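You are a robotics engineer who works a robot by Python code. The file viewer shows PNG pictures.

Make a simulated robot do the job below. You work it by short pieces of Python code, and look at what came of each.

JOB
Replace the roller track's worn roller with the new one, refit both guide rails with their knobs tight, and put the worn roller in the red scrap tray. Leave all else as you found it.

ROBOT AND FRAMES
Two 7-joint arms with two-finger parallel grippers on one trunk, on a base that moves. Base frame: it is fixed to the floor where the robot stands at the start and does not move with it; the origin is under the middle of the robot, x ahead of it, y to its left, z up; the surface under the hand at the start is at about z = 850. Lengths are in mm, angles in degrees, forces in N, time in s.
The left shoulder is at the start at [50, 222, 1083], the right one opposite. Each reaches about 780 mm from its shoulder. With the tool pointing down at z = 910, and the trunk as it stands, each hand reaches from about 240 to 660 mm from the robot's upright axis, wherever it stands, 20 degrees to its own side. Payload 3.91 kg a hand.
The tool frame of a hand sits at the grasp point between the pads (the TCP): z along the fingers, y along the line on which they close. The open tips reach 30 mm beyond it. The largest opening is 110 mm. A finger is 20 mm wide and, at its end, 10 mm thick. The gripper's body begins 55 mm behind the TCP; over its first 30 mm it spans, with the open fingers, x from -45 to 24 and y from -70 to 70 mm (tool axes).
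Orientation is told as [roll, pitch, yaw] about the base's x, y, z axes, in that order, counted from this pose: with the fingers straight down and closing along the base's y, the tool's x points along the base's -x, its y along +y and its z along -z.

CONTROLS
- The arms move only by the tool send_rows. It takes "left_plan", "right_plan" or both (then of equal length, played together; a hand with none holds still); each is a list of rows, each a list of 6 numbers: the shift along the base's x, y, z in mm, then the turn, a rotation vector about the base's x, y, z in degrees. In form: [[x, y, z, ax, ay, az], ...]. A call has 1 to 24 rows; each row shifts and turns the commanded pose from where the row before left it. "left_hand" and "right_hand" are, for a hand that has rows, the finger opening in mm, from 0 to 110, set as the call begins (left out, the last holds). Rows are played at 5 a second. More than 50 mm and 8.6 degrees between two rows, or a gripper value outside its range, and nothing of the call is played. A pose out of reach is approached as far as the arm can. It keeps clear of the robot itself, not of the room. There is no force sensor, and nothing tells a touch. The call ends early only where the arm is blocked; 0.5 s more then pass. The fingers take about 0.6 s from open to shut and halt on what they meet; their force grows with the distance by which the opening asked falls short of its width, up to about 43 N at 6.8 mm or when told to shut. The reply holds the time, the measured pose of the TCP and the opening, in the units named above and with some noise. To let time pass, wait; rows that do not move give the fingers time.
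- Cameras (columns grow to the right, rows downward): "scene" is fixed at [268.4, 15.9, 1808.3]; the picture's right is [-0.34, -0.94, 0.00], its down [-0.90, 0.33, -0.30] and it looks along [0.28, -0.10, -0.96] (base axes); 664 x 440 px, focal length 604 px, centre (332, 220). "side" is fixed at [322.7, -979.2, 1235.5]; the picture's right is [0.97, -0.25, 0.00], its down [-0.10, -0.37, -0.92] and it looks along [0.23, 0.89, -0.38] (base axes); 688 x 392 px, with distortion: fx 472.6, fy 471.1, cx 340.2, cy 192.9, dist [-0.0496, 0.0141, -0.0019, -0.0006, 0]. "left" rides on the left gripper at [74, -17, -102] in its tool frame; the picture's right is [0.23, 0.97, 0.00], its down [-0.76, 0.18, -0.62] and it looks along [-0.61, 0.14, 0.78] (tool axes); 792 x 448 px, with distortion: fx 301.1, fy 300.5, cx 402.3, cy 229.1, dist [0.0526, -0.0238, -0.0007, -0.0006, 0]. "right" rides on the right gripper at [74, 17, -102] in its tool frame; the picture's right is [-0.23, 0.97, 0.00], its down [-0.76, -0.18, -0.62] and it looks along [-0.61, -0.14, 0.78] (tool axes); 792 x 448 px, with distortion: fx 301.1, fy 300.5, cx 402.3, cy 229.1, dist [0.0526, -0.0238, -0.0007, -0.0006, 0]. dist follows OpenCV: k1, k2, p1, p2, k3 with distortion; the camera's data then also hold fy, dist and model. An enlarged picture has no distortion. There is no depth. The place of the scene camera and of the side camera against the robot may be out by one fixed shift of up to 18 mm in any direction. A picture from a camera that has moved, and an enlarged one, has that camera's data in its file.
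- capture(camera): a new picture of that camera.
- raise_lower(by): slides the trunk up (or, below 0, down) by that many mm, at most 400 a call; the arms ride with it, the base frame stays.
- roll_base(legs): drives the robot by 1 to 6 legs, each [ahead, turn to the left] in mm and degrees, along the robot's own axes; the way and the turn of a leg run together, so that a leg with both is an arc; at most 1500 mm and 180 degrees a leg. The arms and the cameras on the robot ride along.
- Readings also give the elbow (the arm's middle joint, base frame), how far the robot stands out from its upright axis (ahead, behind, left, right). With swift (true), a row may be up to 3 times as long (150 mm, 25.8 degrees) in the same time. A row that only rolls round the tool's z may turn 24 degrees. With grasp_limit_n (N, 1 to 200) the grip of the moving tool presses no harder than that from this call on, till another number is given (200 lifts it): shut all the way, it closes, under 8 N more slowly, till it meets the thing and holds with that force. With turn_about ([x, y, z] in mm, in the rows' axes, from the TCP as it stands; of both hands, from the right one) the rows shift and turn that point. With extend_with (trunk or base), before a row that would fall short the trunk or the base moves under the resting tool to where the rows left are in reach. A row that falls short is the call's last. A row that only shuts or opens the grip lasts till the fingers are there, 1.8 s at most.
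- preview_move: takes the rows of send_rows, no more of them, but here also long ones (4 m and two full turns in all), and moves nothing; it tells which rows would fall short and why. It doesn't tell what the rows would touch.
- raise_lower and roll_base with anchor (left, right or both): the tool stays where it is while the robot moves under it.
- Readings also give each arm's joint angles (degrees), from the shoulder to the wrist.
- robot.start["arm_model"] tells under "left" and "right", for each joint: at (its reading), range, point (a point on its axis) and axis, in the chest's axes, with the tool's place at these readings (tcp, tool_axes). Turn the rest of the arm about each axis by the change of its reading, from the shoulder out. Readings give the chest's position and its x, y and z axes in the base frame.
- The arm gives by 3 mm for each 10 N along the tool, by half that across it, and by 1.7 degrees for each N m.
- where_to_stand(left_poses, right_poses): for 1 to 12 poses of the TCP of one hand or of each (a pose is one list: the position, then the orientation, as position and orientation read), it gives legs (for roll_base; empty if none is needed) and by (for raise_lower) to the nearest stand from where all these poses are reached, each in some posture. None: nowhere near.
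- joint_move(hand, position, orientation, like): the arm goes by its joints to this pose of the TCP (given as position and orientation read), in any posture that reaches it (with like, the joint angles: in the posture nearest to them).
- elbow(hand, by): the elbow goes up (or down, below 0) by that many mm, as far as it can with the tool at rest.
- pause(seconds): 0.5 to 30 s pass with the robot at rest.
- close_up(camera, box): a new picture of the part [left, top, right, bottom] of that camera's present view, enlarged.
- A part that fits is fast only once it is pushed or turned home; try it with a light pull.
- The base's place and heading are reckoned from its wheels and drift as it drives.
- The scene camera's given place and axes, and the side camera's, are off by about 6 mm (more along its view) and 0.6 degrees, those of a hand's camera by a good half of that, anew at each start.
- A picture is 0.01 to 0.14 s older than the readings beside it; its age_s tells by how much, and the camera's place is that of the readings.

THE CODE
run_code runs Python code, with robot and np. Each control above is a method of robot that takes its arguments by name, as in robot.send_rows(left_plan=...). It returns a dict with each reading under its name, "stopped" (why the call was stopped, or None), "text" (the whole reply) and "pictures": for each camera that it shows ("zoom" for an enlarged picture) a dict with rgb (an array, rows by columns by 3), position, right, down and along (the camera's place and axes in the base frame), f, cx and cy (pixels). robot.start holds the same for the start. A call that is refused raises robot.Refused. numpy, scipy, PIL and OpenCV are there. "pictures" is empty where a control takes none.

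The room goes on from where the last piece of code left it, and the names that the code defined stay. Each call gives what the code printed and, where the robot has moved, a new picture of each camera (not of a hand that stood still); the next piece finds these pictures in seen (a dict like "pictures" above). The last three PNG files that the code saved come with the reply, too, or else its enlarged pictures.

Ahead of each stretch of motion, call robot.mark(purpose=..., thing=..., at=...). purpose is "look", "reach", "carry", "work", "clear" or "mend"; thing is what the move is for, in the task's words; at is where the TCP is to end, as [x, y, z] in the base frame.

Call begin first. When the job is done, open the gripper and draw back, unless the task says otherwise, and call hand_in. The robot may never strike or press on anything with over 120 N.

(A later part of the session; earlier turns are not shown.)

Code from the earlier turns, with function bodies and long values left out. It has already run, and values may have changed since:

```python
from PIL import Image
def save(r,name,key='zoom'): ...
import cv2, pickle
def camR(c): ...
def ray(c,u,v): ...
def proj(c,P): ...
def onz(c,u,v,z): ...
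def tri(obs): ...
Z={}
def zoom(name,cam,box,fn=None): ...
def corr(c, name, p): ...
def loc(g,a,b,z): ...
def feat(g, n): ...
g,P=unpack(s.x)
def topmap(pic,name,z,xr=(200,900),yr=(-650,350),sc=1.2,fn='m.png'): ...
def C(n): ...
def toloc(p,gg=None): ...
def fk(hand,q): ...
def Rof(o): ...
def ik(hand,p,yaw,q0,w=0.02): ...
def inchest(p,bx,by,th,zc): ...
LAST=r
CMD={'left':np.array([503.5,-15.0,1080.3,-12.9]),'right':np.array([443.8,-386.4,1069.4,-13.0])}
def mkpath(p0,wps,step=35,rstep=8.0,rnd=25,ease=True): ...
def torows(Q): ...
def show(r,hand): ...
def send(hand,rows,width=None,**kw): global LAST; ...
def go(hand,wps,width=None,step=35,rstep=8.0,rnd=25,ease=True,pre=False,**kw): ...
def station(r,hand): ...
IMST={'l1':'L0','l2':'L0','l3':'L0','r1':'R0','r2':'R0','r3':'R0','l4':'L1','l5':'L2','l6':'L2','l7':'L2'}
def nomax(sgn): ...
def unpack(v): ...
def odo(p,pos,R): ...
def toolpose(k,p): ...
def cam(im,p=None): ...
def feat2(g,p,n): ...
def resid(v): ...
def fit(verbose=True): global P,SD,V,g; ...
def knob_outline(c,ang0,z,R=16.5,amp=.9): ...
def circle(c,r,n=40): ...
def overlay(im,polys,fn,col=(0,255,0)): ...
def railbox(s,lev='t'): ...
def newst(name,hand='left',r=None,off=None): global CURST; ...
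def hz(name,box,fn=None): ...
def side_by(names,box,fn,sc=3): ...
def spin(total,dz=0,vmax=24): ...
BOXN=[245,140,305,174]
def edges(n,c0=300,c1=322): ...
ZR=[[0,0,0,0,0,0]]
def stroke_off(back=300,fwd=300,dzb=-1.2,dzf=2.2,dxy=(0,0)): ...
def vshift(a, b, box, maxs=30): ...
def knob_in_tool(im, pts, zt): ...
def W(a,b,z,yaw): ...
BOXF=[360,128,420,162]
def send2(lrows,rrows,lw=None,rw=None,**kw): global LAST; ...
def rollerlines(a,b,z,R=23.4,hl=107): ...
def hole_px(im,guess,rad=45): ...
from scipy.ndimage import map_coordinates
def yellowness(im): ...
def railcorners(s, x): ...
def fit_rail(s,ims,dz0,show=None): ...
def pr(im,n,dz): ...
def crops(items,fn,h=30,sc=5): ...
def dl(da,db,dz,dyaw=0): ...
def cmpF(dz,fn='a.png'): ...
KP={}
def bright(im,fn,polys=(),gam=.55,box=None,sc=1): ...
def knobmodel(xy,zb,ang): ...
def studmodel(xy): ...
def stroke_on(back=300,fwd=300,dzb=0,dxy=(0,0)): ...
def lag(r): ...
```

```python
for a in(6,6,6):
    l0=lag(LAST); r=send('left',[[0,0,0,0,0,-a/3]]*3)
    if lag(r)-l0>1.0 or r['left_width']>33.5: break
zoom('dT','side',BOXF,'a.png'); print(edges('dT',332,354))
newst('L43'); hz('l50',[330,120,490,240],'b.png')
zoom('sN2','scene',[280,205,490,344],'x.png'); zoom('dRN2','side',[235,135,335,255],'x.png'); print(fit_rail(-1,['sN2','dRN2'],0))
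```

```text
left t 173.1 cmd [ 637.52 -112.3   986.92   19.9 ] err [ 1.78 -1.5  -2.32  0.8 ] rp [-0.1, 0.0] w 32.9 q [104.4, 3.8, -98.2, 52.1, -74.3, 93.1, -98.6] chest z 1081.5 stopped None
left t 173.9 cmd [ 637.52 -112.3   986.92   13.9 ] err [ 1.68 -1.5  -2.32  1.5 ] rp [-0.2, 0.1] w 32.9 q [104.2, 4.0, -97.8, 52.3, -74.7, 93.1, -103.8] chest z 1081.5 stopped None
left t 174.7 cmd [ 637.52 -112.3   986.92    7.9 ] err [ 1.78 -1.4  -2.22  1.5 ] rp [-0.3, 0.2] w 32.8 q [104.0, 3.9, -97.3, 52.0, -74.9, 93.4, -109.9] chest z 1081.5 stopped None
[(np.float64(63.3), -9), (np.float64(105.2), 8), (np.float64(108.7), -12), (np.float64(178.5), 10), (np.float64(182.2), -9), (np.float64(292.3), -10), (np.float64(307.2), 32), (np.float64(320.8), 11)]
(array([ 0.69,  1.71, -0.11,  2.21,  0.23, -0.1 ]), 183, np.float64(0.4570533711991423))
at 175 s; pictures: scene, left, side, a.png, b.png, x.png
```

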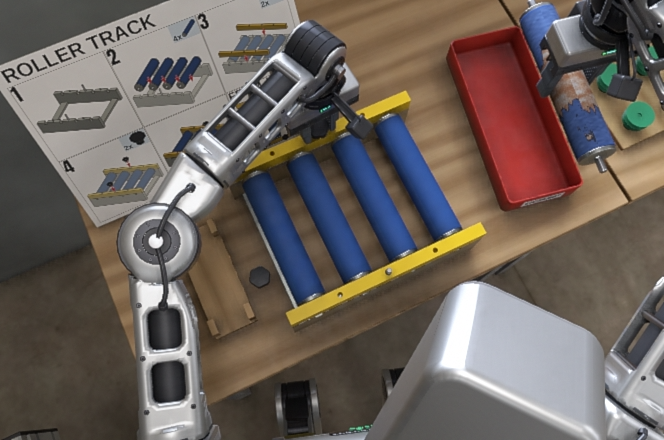

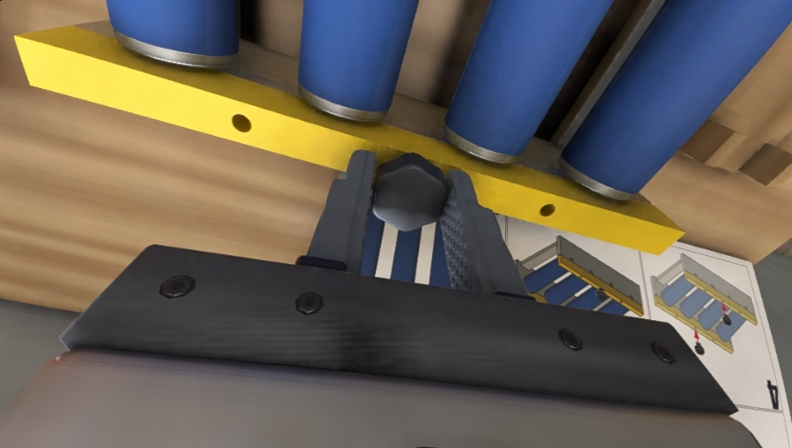

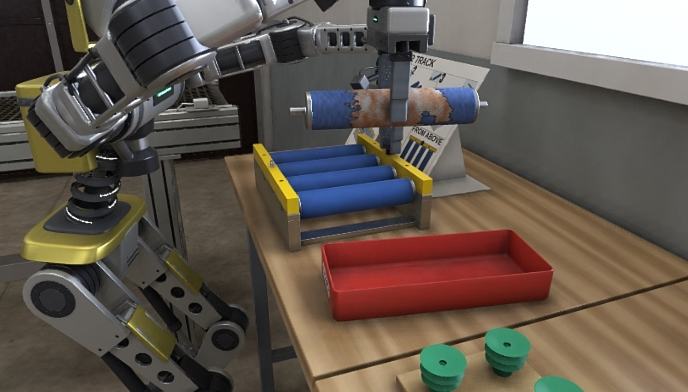

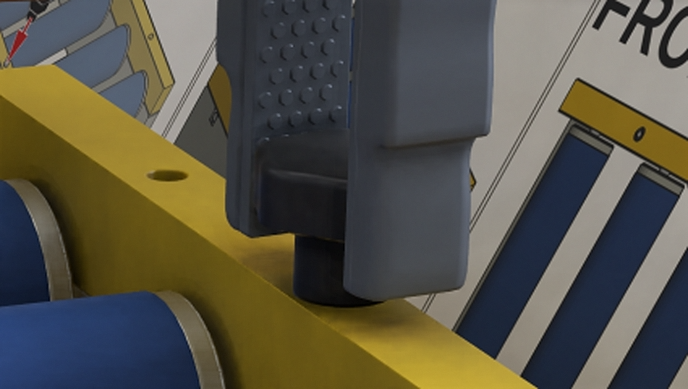

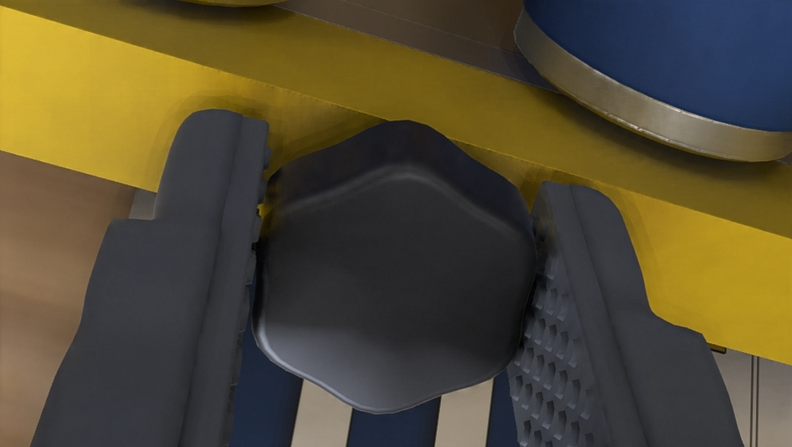

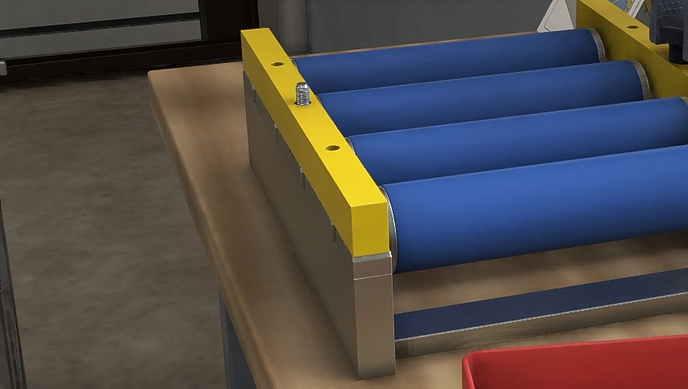

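```python
def rectify_tool(im,zt=13.5,half=26,sc=8):
    tp,Rt=toolpose(IMST[im],P); xs=np.arange(half,-half,-1/sc); ys=np.arange(-half,half,1/sc)
    X,Y=np.meshgrid(xs,ys,indexing='ij'); Pw=np.stack([X.ravel(),Y.ravel(),np.full(X.size,zt)],1)@Rt.T+tp
    uv=proj(cam(im),Pw).astype(np.float32)
    return cv2.remap(Z[im]['rgb'],uv[:,0].reshape(X.shape),uv[:,1].reshape(X.shape),cv2.INTER_CUBIC)
def inhand(im,zt=13.5):
    I=rectify_tool(im,zt); L=np.log(cv2.GaussianBlur(I.astype(np.float32),(0,0),1.2)+12)
    gx=cv2.Sobel(L,cv2.CV_32F,1,0); gy=cv2.Sobel(L,cv2.CV_32F,0,1)
    t=np.radians(np.arange(110,251,2.))
    def pts(x):
        r=x[3]+.85*np.cos(6*(t-np.radians(x[2]))); px=x[0]+r*np.cos(t); py=x[1]+r*np.sin(t)
        return (py+26)*8,(26-px)*8
    def score(x):
        u,v=pts(x); du,dv=np.gradient(u),np.gradient(v); n=np.hypot(du,dv); s=0
        for ch in range(3): s=s+(map_coordinates(gx[...,ch],[v,u],order=1)*dv/n-map_coordinates(gy[...,ch],[v,u],order=1)*du/n)**2
        return -np.mean(np.minimum(np.sqrt(s),1.2))+.3*(x[3]-16.45)**2
    from scipy.optimize import minimize
    cand=sorted(((score([a,b,c,16.45]),a,b,c) for a in np.arange(-3,3.1,.5) for b in(-.5,0,.5) for c in range(-30,30,3)))[:4]
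    best=min((minimize(score,[a,b,c,16.45],method='Nelder-Mead',options=dict(initial_simplex=np.array([a,b,c,16.45])+np.vstack([np.zeros(4),np.diag([.3,.3,2,.2])]))) for _,a,b,c in cand),key=lambda s:s.fun)
    J=((I/255.)**.55*255).astype(np.uint8); u,v=pts(best.x); cv2.polylines(J,[np.round(np.stack([u,v],1)*16).astype(np.int32)],False,(0,255,0),1,cv2.LINE_AA,4)
    return best.x,J
out=[]
for im in('l48','l49','l50'):
    x,J=inhand(im); print(im,x); out.append(J)
Image.fromarray(np.hstack(out)).save('a.png')
```

```text
l48 [-1.    0.5  -3.   16.45]
l49 [-1.39  0.34 -4.45 16.41]
l50 [-1.22  0.22 -7.15 16.48]
at 175 s; pictures: a.png
```

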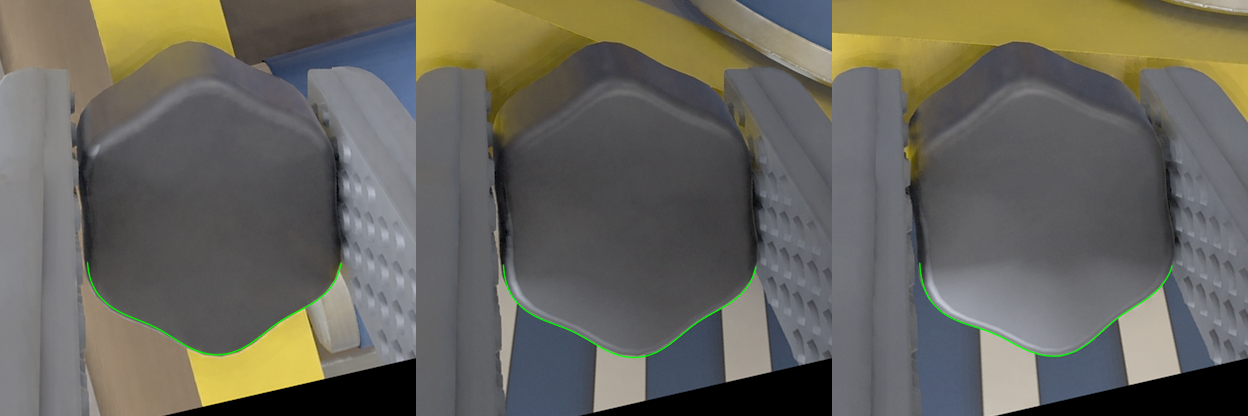

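```python
NI=[100]
def knob_angle():
    NI[0]+=1; n='l%d'%NI[0]; newst('K%d'%NI[0]); hz(n,[330,120,490,240],'x.png'); x,J=inhand(n)
    return CMD['left'][3]+lag(LAST)-x[2],x,J
k0=7.9+1.5+7.15; out=[]
for i in range(3):
    r=send('left',[[0,0,0,0,0,-8/3]]*3)
    k,x,J=knob_angle(); out.append(J); print('  knob angle',round(k,1),'turned',round(k0-k,1),'in hand',x,'lag',round(lag(r),1)); d=k0-k; k0=k
    if d<3.5 or r['left_width']>34: break
Image.fromarray(np.hstack(out)).save('a.png')
zoom('sN2','scene',[280,205,490,344],'x.png'); zoom('dRN2','side',[235,135,335,255],'x.png'); print(fit_rail(-1,['sN2','dRN2'],0))
zoom('dT','side',BOXF,'x.png'); print(edges('dT',332,354))
```

```text
left t 175.5 cmd [ 637.52 -112.3   986.92   -0.1 ] err [ 1.68 -1.6  -2.32  0.9 ] rp [-0.2, -0.1] w 32.8 q [103.7, 3.9, -96.8, 52.0, -75.6, 93.7, -118.3] chest z 1081.5 stopped None
  knob angle 17.9 turned -1.4 in hand [ -1.33   0.77 -17.15  16.3 ] lag 0.9
(array([ 0.7 ,  1.71, -0.13,  2.22,  0.23, -0.09]), 182, np.float64(0.4363062148994593))
[(np.float64(299.5), -17), (np.float64(307.2), 37), (np.float64(320.7), 8)]
at 176 s; pictures: scene, left, side, a.png, x.png
```

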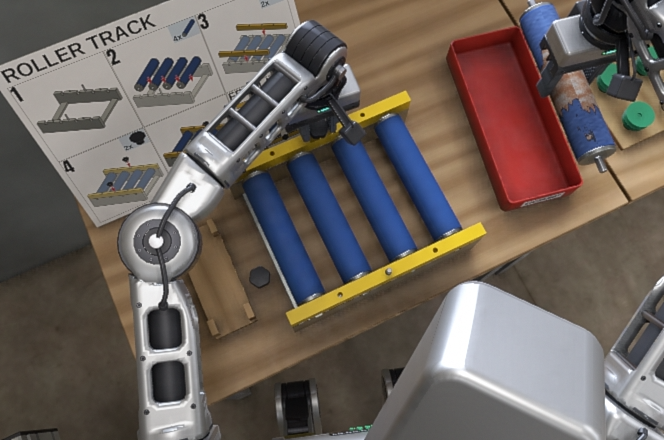

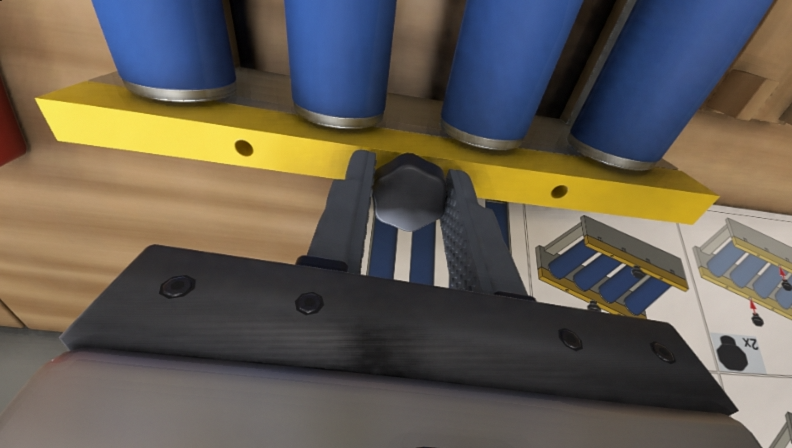

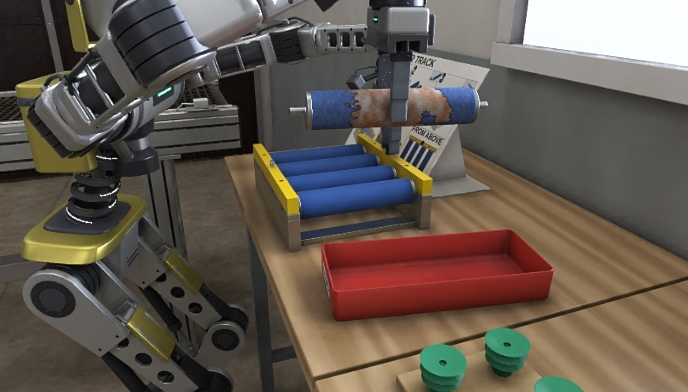

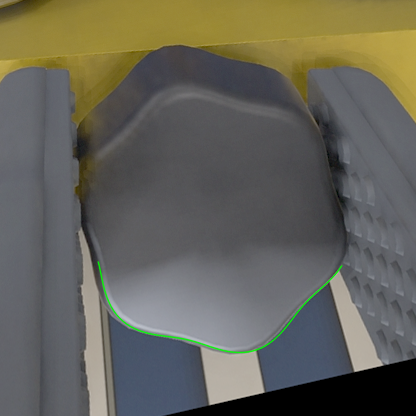

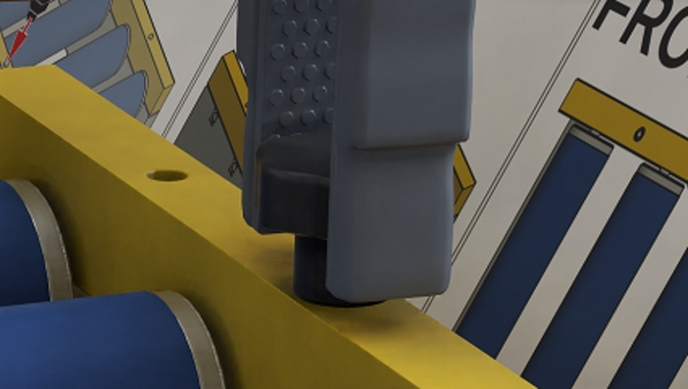

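```python
CMD['left']=CMD['left']+[1.2,-1.4,-2.3,0]
c0,ang=KP['k1']; y1=90+((ang%60)-30); G1=[c0[0],c0[1],889.6,y1]
c=list(CMD['left'])
wps=[c[:2]+[1024,c[3]],G1[:2]+[1015,y1],G1[:2]+[948,y1]]
rows=ZR+torows(mkpath(CMD['left'],wps,step=36,rstep=8.4,rnd=[12,40]))
print(len(rows)); print(np.cumsum(np.array(rows),0)[:5,[0,1,2,5]])
robot.mark(purpose='reach',thing='near guide rail knob',at=G1[:3])
r=send('left',rows,width=45)
newst('L44'); hz('l51',[270,60,530,207],'x.png')
bright('l51','a.png',[knob_outline(c0,ang,c0[2])],box=[280,100,550,360],sc=3)
zoom('dU','side',BOXF,'b.png'); zoom('sU','scene',[290,108,345,144],'c.png'); print(edges('dU',332,354))
```

```text
16
[[  0.     0.     0.     0.  ]
 [  0.     0.    19.11   0.  ]
 [ -9.03   8.56  38.9    5.12]
 [-23.34  22.11  38.14  13.23]
 [-37.65  35.66  37.37  21.33]]
left t 179.4 cmd [470.2   45.93 948.    95.39] err [-1.8   1.27  0.8  -0.09] rp [0.0, -0.3] w 44.8 q [117.7, 42.5, -109.2, 123.3, -72.9, 79.6, 4.0] chest z 1082.8 stopped None
[(np.float64(25.4), -25), (np.float64(127.8), 36), (np.float64(178.7), 21), (np.float64(182.4), -23), (np.float64(188.7), -10), (np.float64(241.8), -10), (np.float64(303.3), -9), (np.float64(307.2), 63), (np.float64(312.9), 8), (np.float64(321.6), 14), (np.float64(339.0), -12)]
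at 179 s; pictures: scene, left, side, a.png, b.png, c.png
```

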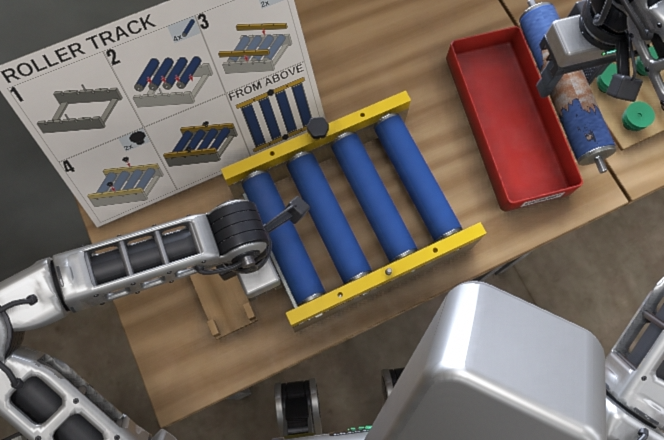

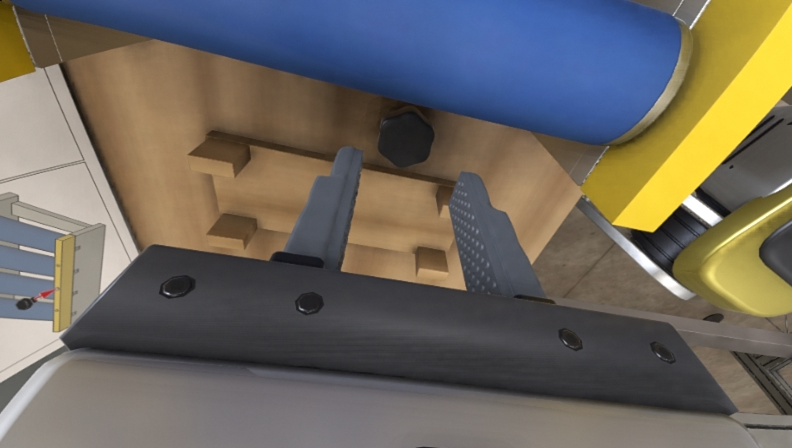

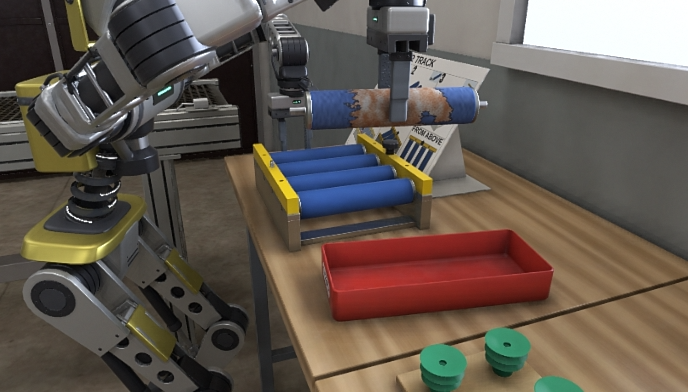

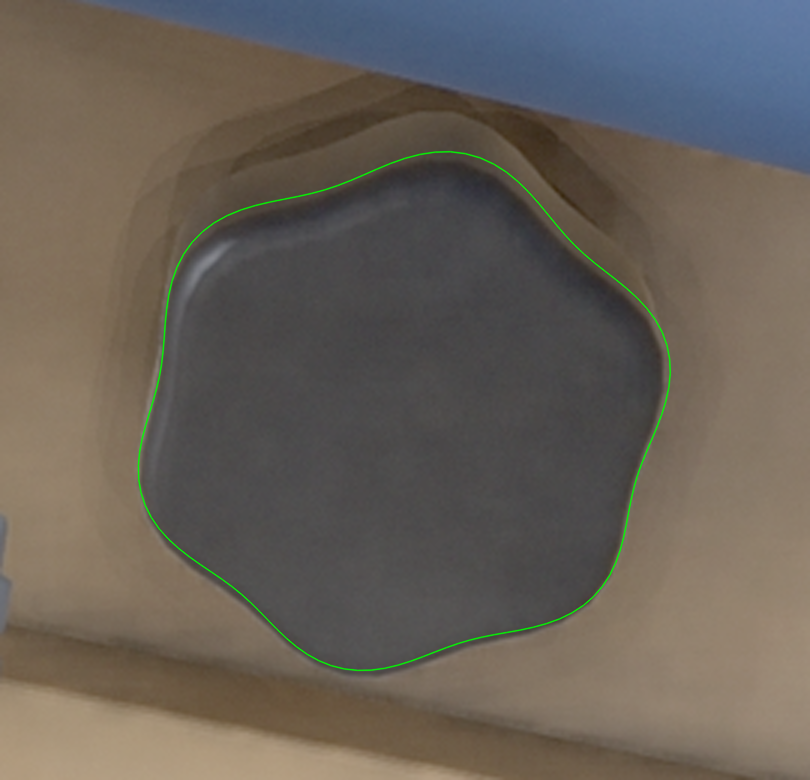

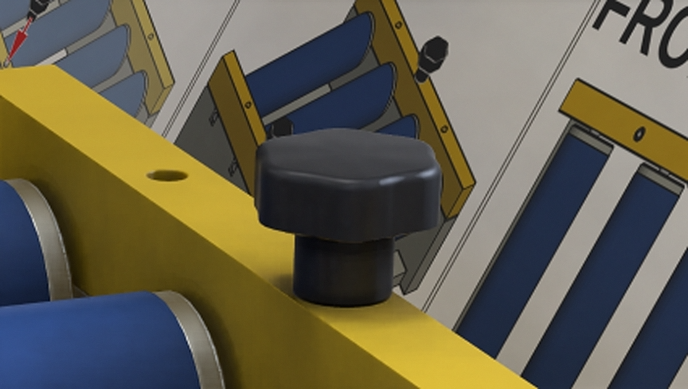

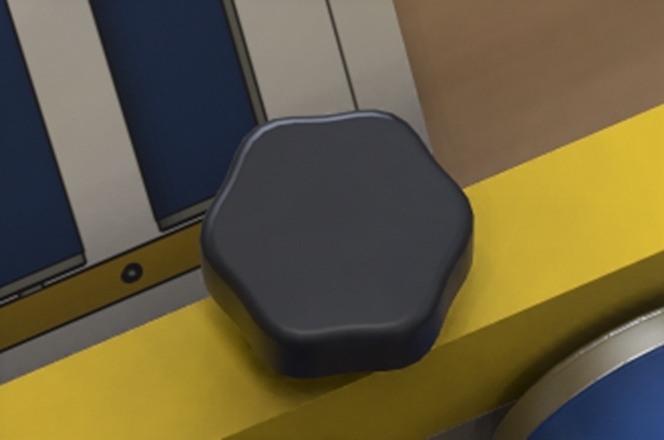

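```python
tp=toolpose('L44',P)[0]; CMD['left'][:3]=tp
tgt=[c0[0],c0[1]+.4,889.8,y1]
r=go('left',[tgt[:2]+[930,y1],tgt],step=16,rnd=5)
r=send('left',ZR,width=0)
newst('L45'); hz('l52',[270,120,530,267],'c.png')
c=CMD['left'].copy(); c[2]+=5
NS=[396.0,-135.8,1004,235.3]
wps=[list(c[:2])+[960,c[3]],list(c[:2])+[1014,c[3]+5],NS[:2]+[1014,NS[3]],NS]
rows=[[0,0,5,0,0,0]]+torows(mkpath(c,wps,step=32,rstep=8.5,rnd=[10,30,5]))
print(len(rows))
robot.mark(purpose='carry',thing='near guide rail knob',at=[396,-136,991])
r=send('left',rows)
newst('L46'); hz('l53',[330,120,490,240],'x.png')
zoom('dV','side',[245,130,305,174],'x.png')
sn=feat(g,'NCht'); zb=1004-39.4
bright('dV','a.png',knobmodel(sn,zb,NS[3])+studmodel(sn),box=[200,100,450,350],sc=3)
bright('l53','b.png',knobmodel(sn,zb,NS[3])+studmodel(sn),box=[220,60,580,420],sc=2)
print(sn,toolpose('L46',P)[0],inhand('l53',14.9)[0])
```

```text
left t 180.9 cmd [470.2   46.33 889.8   95.39] err [ 2.4   0.97 -1.7  -0.09] rp [0.0, -0.2] w 44.8 q [110.5, 41.8, -113.6, 124.1, -82.6, 73.9, 6.3] chest z 1082.8 stopped None
left t 181.8 cmd [470.2   46.33 889.8   95.39] err [ 1.9   0.77 -2.2  -0.09] rp [0.0, -0.3] w 32.8 q [111.9, 41.4, -114.9, 124.2, -81.7, 72.9, 6.1] chest z 1080.5 stopped None
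22
left t 186.6 cmd [ 396.  -135.8 1004.   235.3] err [ 0.   1.   0.5 -0.1] rp [-0.1, 0.1] w 32.8 q [140.8, -0.8, -116.7, 102.0, -38.6, 63.6, 145.0] chest z 1083.9 stopped None
[ 395.95 -135.58  947.62] [ 396.   -135.3  1004.25] [-0.15  0.2  -1.82 16.39]
at 187 s; pictures: scene, left, side, x.png, a.png, b.png
```

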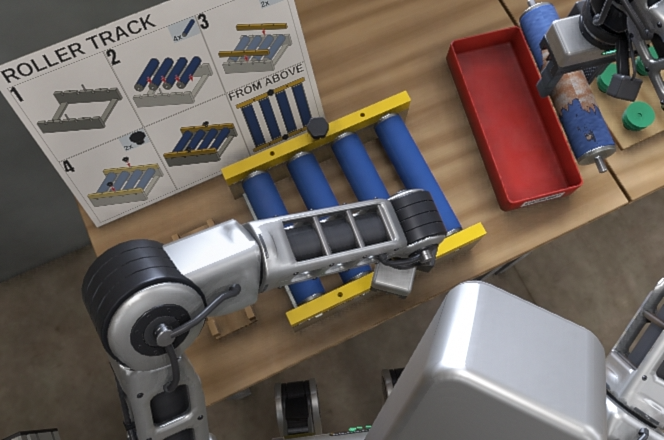

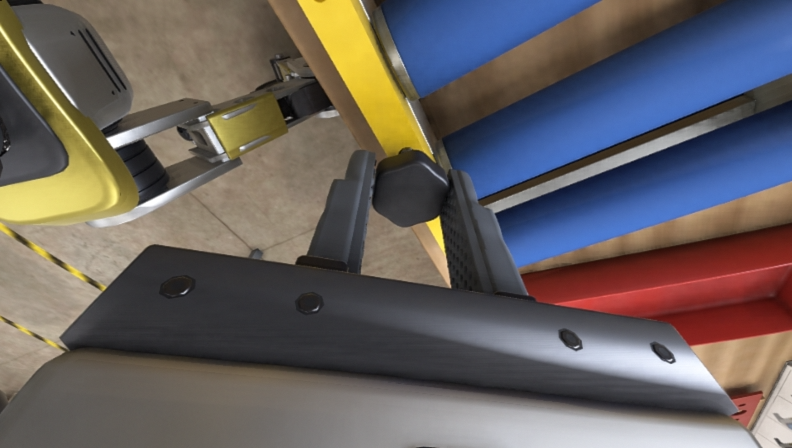

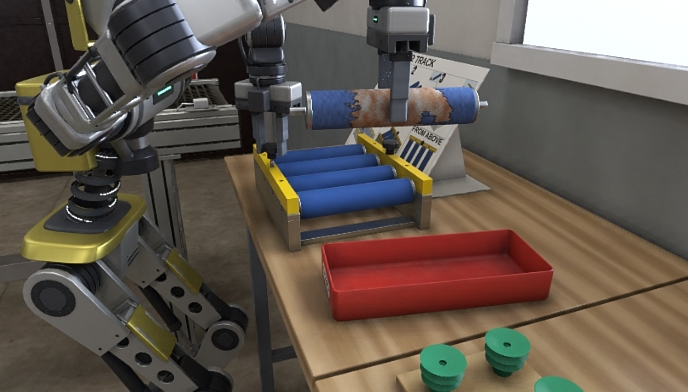

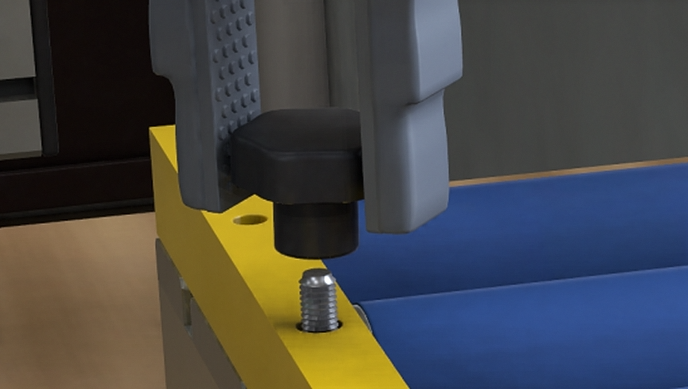

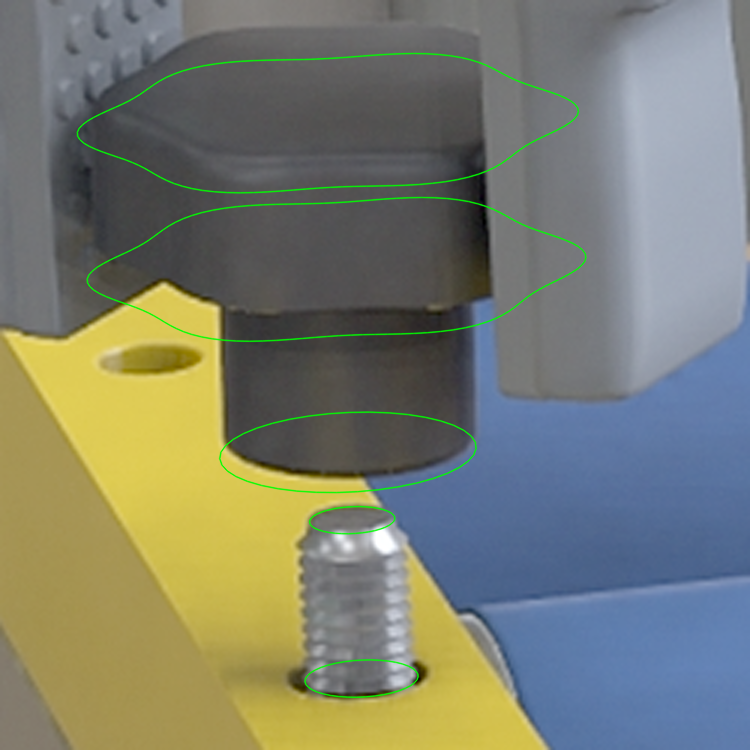

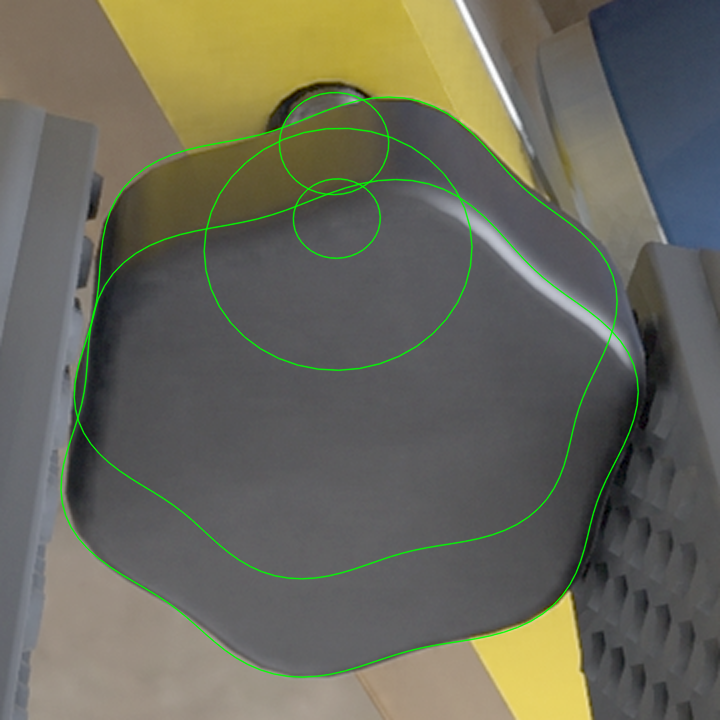

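```python
r=send('left',[dl(-.25,0,-2),dl(0,0,-3),dl(0,0,-3.3),dl(0,0,-3.2),dl(0,0,-2.5),dl(0,0,-1.8)])
zoom('dW','side',BOXN,'a.png'); print(edges('d3')); print(edges('dW'))
```

```text
left t 188.3 cmd [ 395.75 -135.82  988.2   235.3 ] err [ 0.25  0.92  0.5  -0.3 ] rp [-0.2, -0.2] w 32.9 q [139.8, -1.5, -117.7, 103.0, -39.7, 61.2, 145.6] chest z 1083.0 stopped None
[(np.float64(100.3), 12), (np.float64(128.8), -9), (np.float64(184.1), 13), (np.float64(188.5), -9), (np.float64(194.4), -9), (np.float64(253.0), -18), (np.float64(320.5), -10), (np.float64(324.5), 63), (np.float64(343.0), 9), (np.float64(347.4), 8)]
[(np.float64(229.2), -17), (np.float64(299.2), -12), (np.float64(305.8), 16), (np.float64(309.3), -11), (np.float64(312.8), -11), (np.float64(316.1), 22), (np.float64(321.7), 9)]
at 188 s; pictures: scene, left, side, a.png
```

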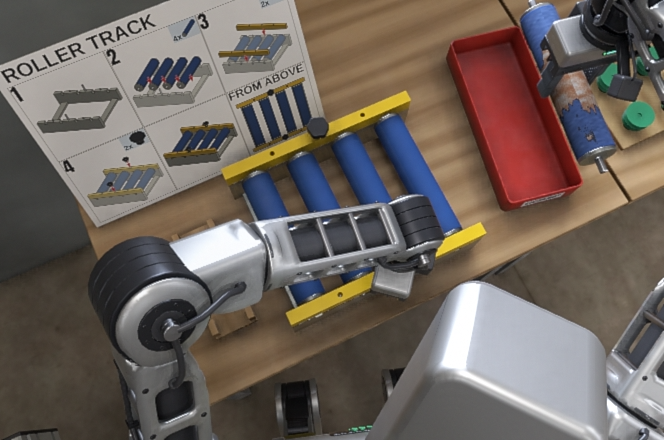

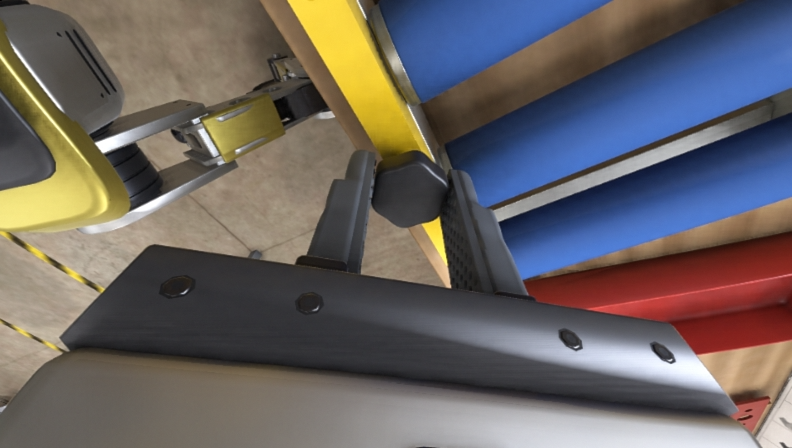

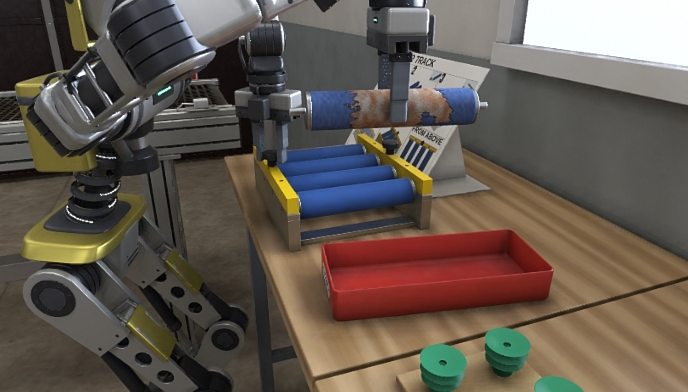

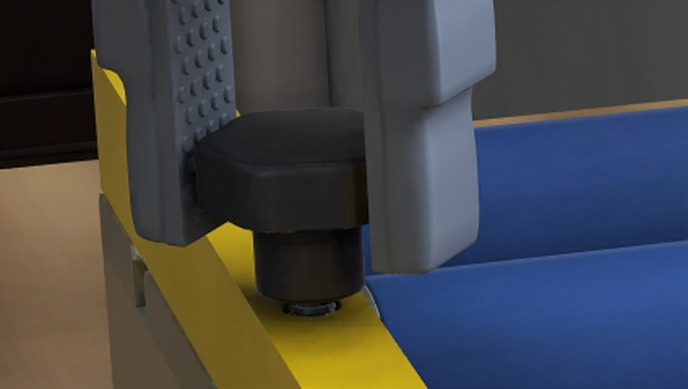

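```python
robot.mark(purpose='work',thing='near guide rail knob',at=[396,-136,986])
rows=[[0,0,-.3,0,0,-5],[0,0,-.2,0,0,-10]]+spin(-285,dz=-1.0)
r=send('left',rows)
zoom('dW','side',BOXN,'a.png'); print(edges('dW'))
print(knob_angle()[:2])
```

```text
left t 191.6 cmd [ 395.75 -135.82  986.7   -64.7 ] err [-0.45 -0.58  1.9   0.3 ] rp [-0.1, -0.2] w 33.0 q [102.4, 5.8, -83.3, 103.2, -76.3, 94.6, -132.8] chest z 1082.6 stopped None
[(np.float64(114.8), -12), (np.float64(235.4), -16), (np.float64(305.4), -14), (np.float64(316.0), 21), (np.float64(322.4), 22)]
(np.float64(-62.93264372519156), array([ 0.47, -0.13, -1.47, 16.33]))
at 192 s; pictures: scene, left, side, a.png, x.png
```

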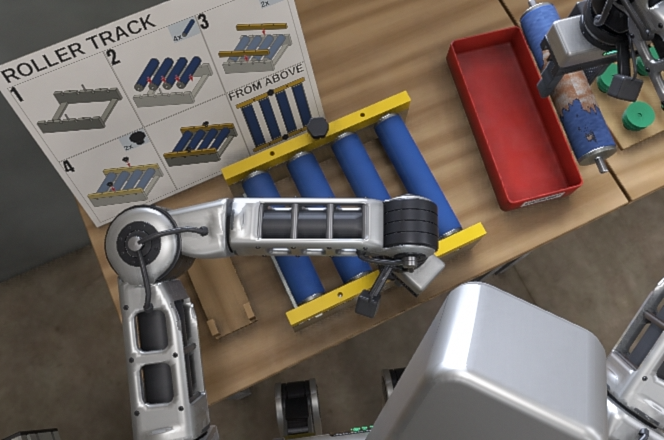

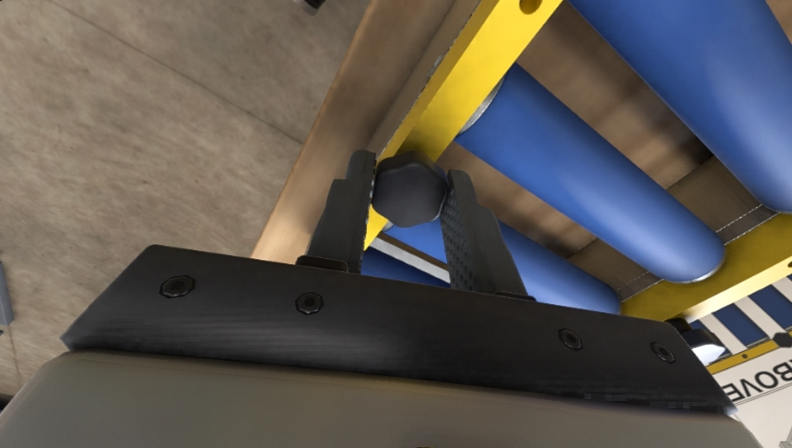

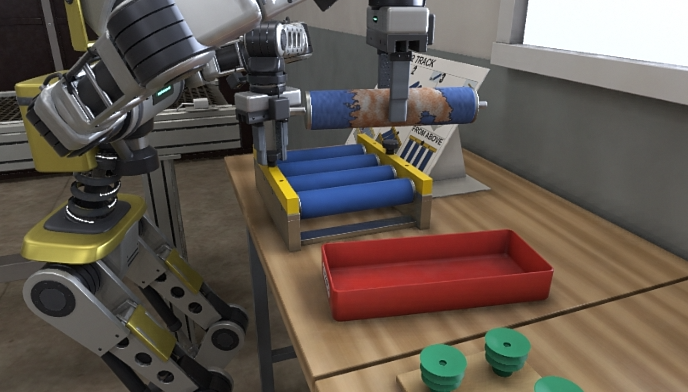

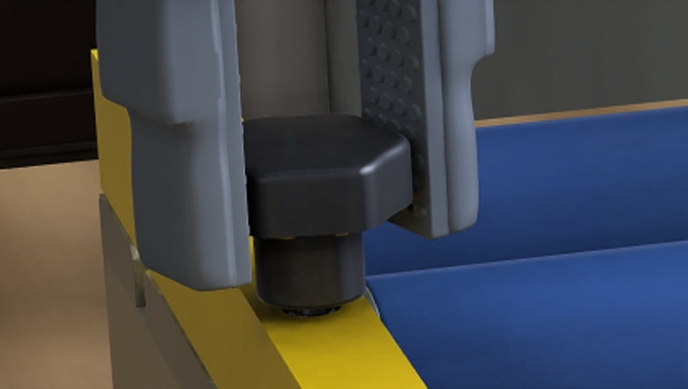

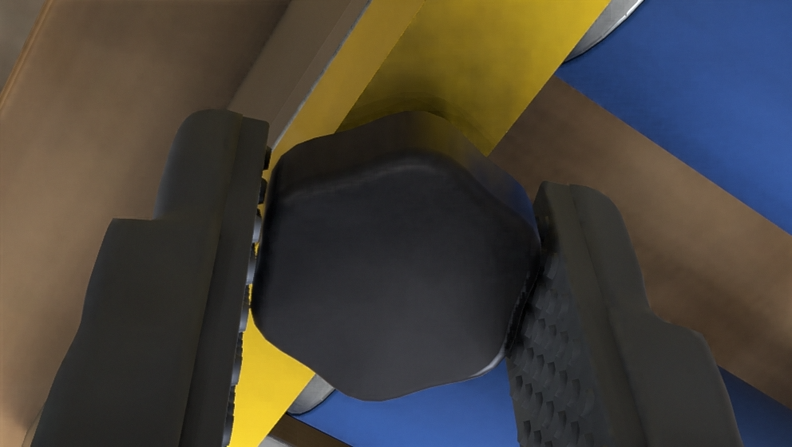

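```python
for i in range(2):
    r=stroke_on(dzb=(1.2 if i==0 else 0))
    zoom('dW','side',BOXN,'a.png'); print(edges('dW'))
e=edges('dW'); assert any(abs(y-241.5-6)<3.5 and d<0 for y,d in e), 'height not as expected'
send('left',ZR+spin(240,dz=0.3),width=45)
r=send('left',ZR+[[0,0,-.6*a/180,0,0,-a] for a in(12,24,24,24,24,22,18,14,10,8)],width=0)
zoom('dW','side',BOXN,'a.png'); print(edges('dW'))
k0,x,J=knob_angle(); print(k0,x)
```

```text
left t 195.2 cmd [ 395.75 -135.82  987.9   235.3 ] err [ 2.45  1.82 -0.9   0.3 ] rp [0.1, 0.0] w 44.9 q [139.8, -1.4, -117.9, 103.3, -40.1, 60.9, 146.3] chest z 1082.4 stopped None
left t 198.9 cmd [ 395.75 -135.82  986.86  -64.7 ] err [ 0.65  1.52 -0.86 -0.2 ] rp [0.0, 0.1] w 32.8 q [101.3, 5.7, -83.1, 103.5, -77.0, 95.2, -132.9] chest z 1085.0 stopped None
[(np.float64(120.9), -11), (np.float64(175.2), 8), (np.float64(241.6), -15), (np.float64(311.5), -15), (np.float64(315.8), 8), (np.float64(323.6), 30)]
left t 202.5 cmd [ 395.75 -135.82  986.86  235.3 ] err [ 0.25  0.12 -0.46  0.1 ] rp [0.0, -0.3] w 44.9 q [138.1, -0.6, -116.6, 103.5, -42.3, 61.7, 147.9] chest z 1083.6 stopped None
left t 206.1 cmd [ 395.75 -135.82  985.82  -64.7 ] err [-0.15  1.02 -2.22 -0.1 ] rp [0.0, 0.3] w 32.5 q [101.4, 5.7, -83.3, 103.4, -77.0, 95.0, -132.8] chest z 1084.5 stopped None
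[(np.float64(126.7), -8), (np.float64(181.3), 8), (np.float64(247.7), -16), (np.float64(317.3), -14), (np.float64(323.0), 31), (np.float64(330.0), 10)]
left t 209.1 cmd [ 395.75 -135.82  986.12  175.3 ] err [ 2.05  1.72 -2.12  0.3 ] rp [0.2, -0.3] w 44.6 q [126.9, 3.8, -106.7, 103.4, -55.0, 70.9, 96.4] chest z 1082.2 stopped None
left t 211.9 cmd [ 395.75 -135.82  985.52   -4.7 ] err [-0.65  0.52 -0.82  0.3 ] rp [0.3, 0.3] w 33.1 q [106.3, 5.9, -87.5, 103.2, -72.9, 90.4, -73.8] chest z 1081.7 stopped None
[(np.float64(159.0), -14), (np.float64(324.8), 8), (np.float64(352.4), 8), (np.float64(358.7), 11)]
-6.21057720426227 [-2.8   0.57  1.81 16.43]
at 212 s; pictures: scene, left, side, a.png, x.png
```

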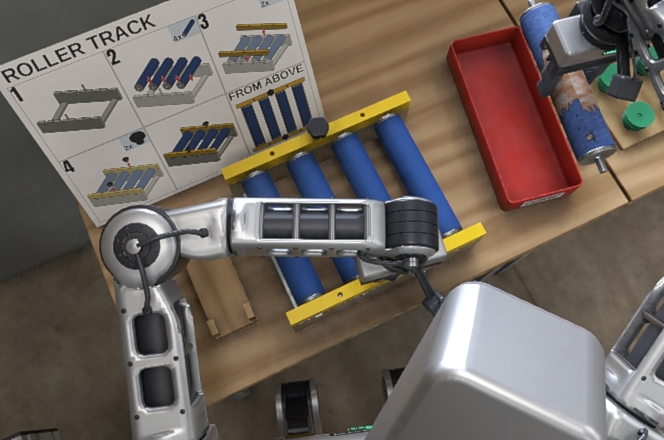

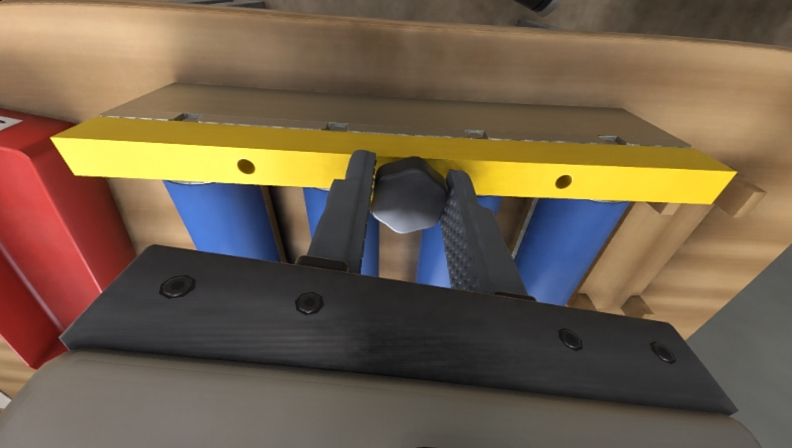

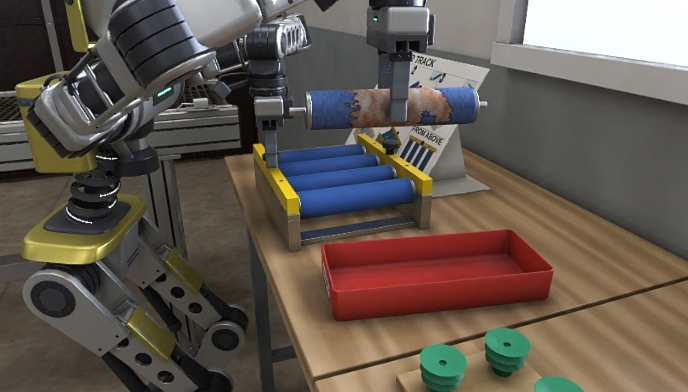

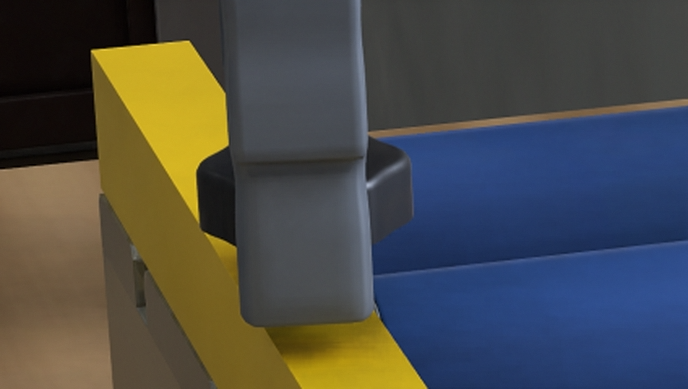

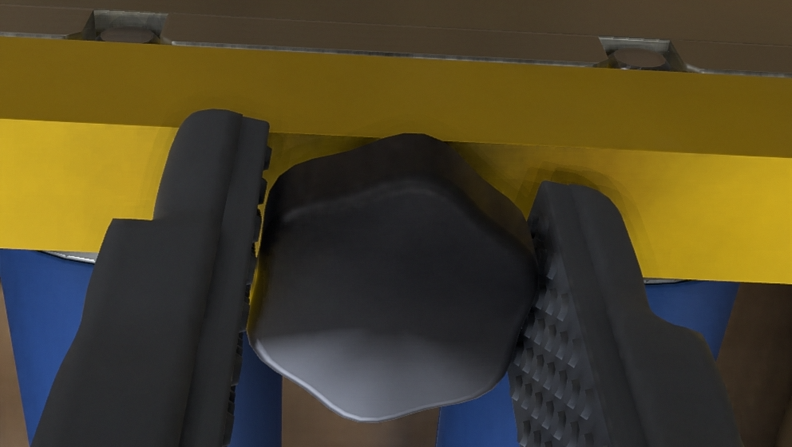

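```python
out=[]
for a in(21,9,9,9,9,9):
    n=4 if a>10 else 3
    r=send('left',[[0,0,0,0,0,-a/n]]*n)
    k,x,J=knob_angle(); out.append(J); print('  knob angle',round(k,1),'turned',round(k0-k,1),'in hand',x,'lag',round(lag(r),1)); d=k0-k; k0=k
    if d<.35*a or abs(x[2])>20: break
Image.fromarray(np.hstack(out[-3:])).save('a.png')
zoom('sF3','scene',[215,60,425,199],'x.png'); zoom('dRF3','side',[350,125,450,235],'x.png'); print(fit_rail(1,['sF3','dRF3'],0))
zoom('dW','side',BOXN,'x.png'); print(edges('dW'))
```

```text
left t 213.1 cmd [ 395.75 -135.82  985.52  -25.7 ] err [-0.65  0.92 -0.92  0.6 ] rp [0.2, 0.2] w 33.1 q [104.5, 5.8, -85.7, 103.4, -74.5, 92.3, -93.8] chest z 1081.8 stopped None
  knob angle -24.5 turned 18.3 in hand [-2.66  0.29 -0.56 16.39] lag 0.6
left t 214.1 cmd [ 395.75 -135.82  985.52  -34.7 ] err [-0.95  1.22 -0.92  0.7 ] rp [0.1, -0.1] w 33.1 q [103.7, 5.9, -85.0, 103.6, -75.4, 93.0, -102.2] chest z 1081.8 stopped None
  knob angle -33.2 turned 8.6 in hand [-2.59  0.17 -0.81 16.46] lag 0.7
left t 215.1 cmd [ 395.75 -135.82  985.52  -43.7 ] err [-0.45  1.12 -0.92  1.5 ] rp [-0.1, 0.2] w 33.1 q [102.9, 5.8, -84.3, 103.4, -75.8, 93.7, -110.7] chest z 1081.8 stopped None
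  knob angle -40.5 turned 7.3 in hand [-2.22  0.17 -1.7  16.49] lag 1.5
left t 216.1 cmd [ 395.75 -135.82  985.52  -52.7 ] err [-0.15 -0.48 -2.42  1.1 ] rp [-0.3, 0.1] w 32.7 q [102.0, 6.0, -83.5, 103.5, -76.3, 94.3, -119.8] chest z 1081.8 stopped None
  knob angle -41.8 turned 1.3 in hand [-2.16  0.47 -9.83 16.44] lag 1.1
(array([-0.23,  1.2 ,  0.31,  0.52,  0.06, -0.14]), 140, np.float64(0.2653399663038054))
[(np.float64(125.4), -13), (np.float64(128.3), 8), (np.float64(254.5), -18), (np.float64(320.8), -10), (np.float64(324.8), 57)]
at 216 s; pictures: scene, left, side, a.png, x.png
```

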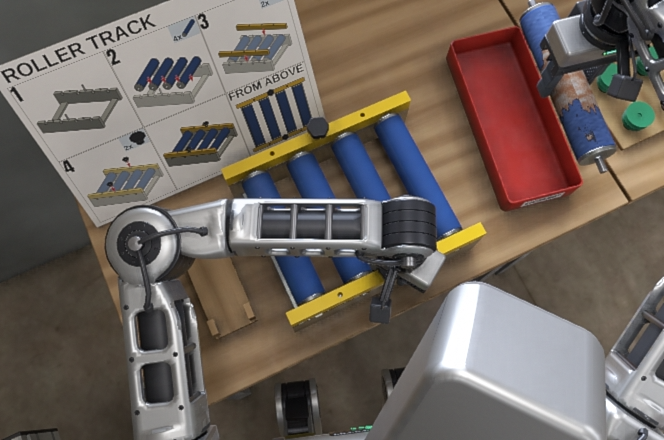

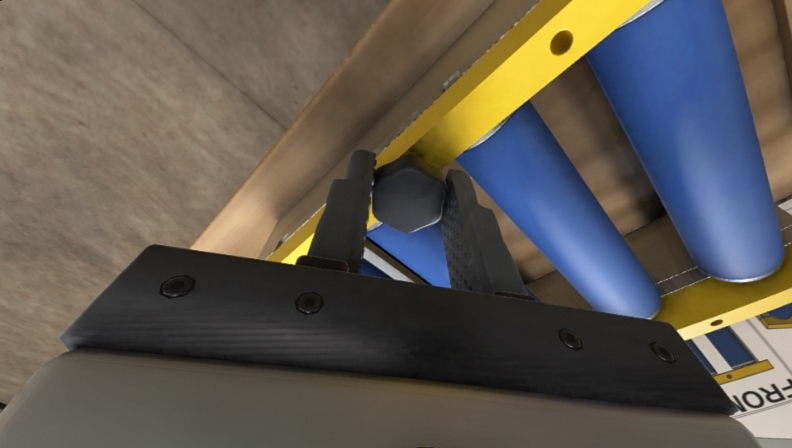

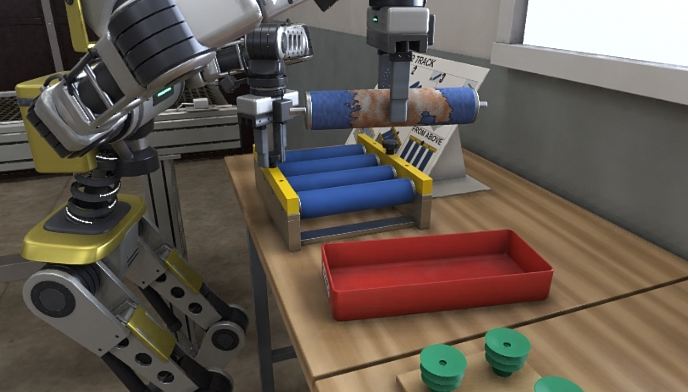

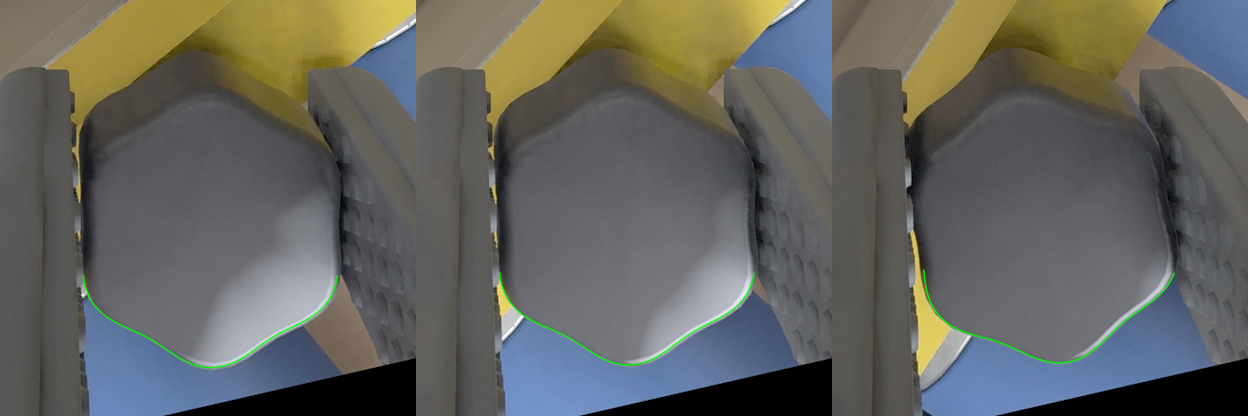

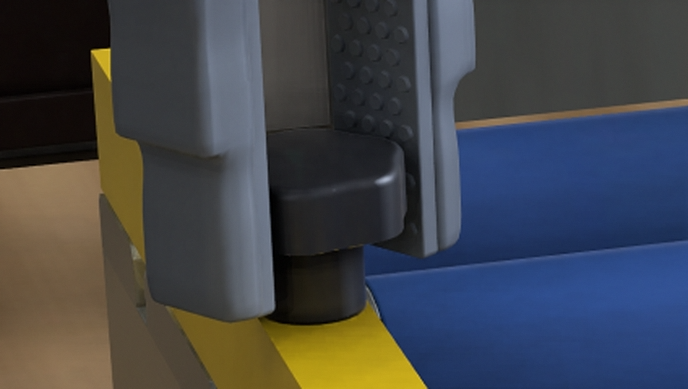

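```python
zoom('sTr','scene',[420,15,600,225],'a.png'); zoom('dTr','side',[305,210,565,330],'b.png')
a,e=tri([(cam('s5'),197,60),(cam('d2'),538,86)]); b,e=tri([(cam('s5'),345,27),(cam('d2'),654,193)])
c_=onz(cam('d2'),46,126,a[2]); d_=onz(cam('d2'),78,248,a[2]); cen=(a+b+c_+d_)/4; v=(a+b-c_-d_)/2; ty=np.degrees(np.arctan2(v[1],v[0])); print(a,b,c_,d_,cen,ty,np.linalg.norm(v))
print('floor',tri([(cam('s5'),210,86),(cam('d2'),526,151)]))
print(LAST['right_position'],LAST['right_orientation'],CMD['right'])
zoom('dRo','side',[280,70,500,150],'c.png')
pa=[]
for u,v_ in((0,0),): pass
CMD['right'][:3]=(CMD['right'][:3]+np.array([1.5,1.5,1.])+np.array(LAST['right_position']))/2
TR=[cen[0]-4,cen[1],g['z0']+2.5+23.5+17,ty-1]
rrows=torows(mkpath(CMD['right'],[TR[:2]+[990,TR[3]],TR[:2]+[TR[2]+12,TR[3]]],step=30,rnd=50))
c=list(CMD['left'])
lrows=ZR+torows(mkpath(CMD['left'],[c[:2]+[1050,c[3]],[410,70,1075,-35]],step=32,rnd=30))
n=max(len(lrows),len(rrows)); print(TR,len(lrows),len(rrows))
print(robot.preview_move(left_plan=lrows+ZR*(n-len(lrows)),right_plan=rrows+ZR*(n-len(rrows)))['text'])
print(robot.preview_move(right_plan=rrows+[[0,0,-12,0,0,0]])['text'])
```

```text
[ 743.2  -396.25  900.25] [ 731.51 -519.57  900.5 ] [ 441.25 -371.94  900.25] [ 430.83 -493.98  900.25] [ 586.7  -445.44  900.31] -4.732479406348384 302.3412151720317
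floor (array([ 733.35, -411.03,  865.64]), array([2.56, 2.56]))
[526.1, -418.9, 1132.4] [0.0, 0.1, -4.9] [ 525. -420. 1130.   -5.]
[np.float64(582.699246114687), np.float64(-445.4352578665317), np.float64(893.4321264222765), np.float64(-5.732479406348384)] 11 9
every row is in reach
every row is in reach
at 216 s; pictures: scene, side, a.png, b.png, c.png
```

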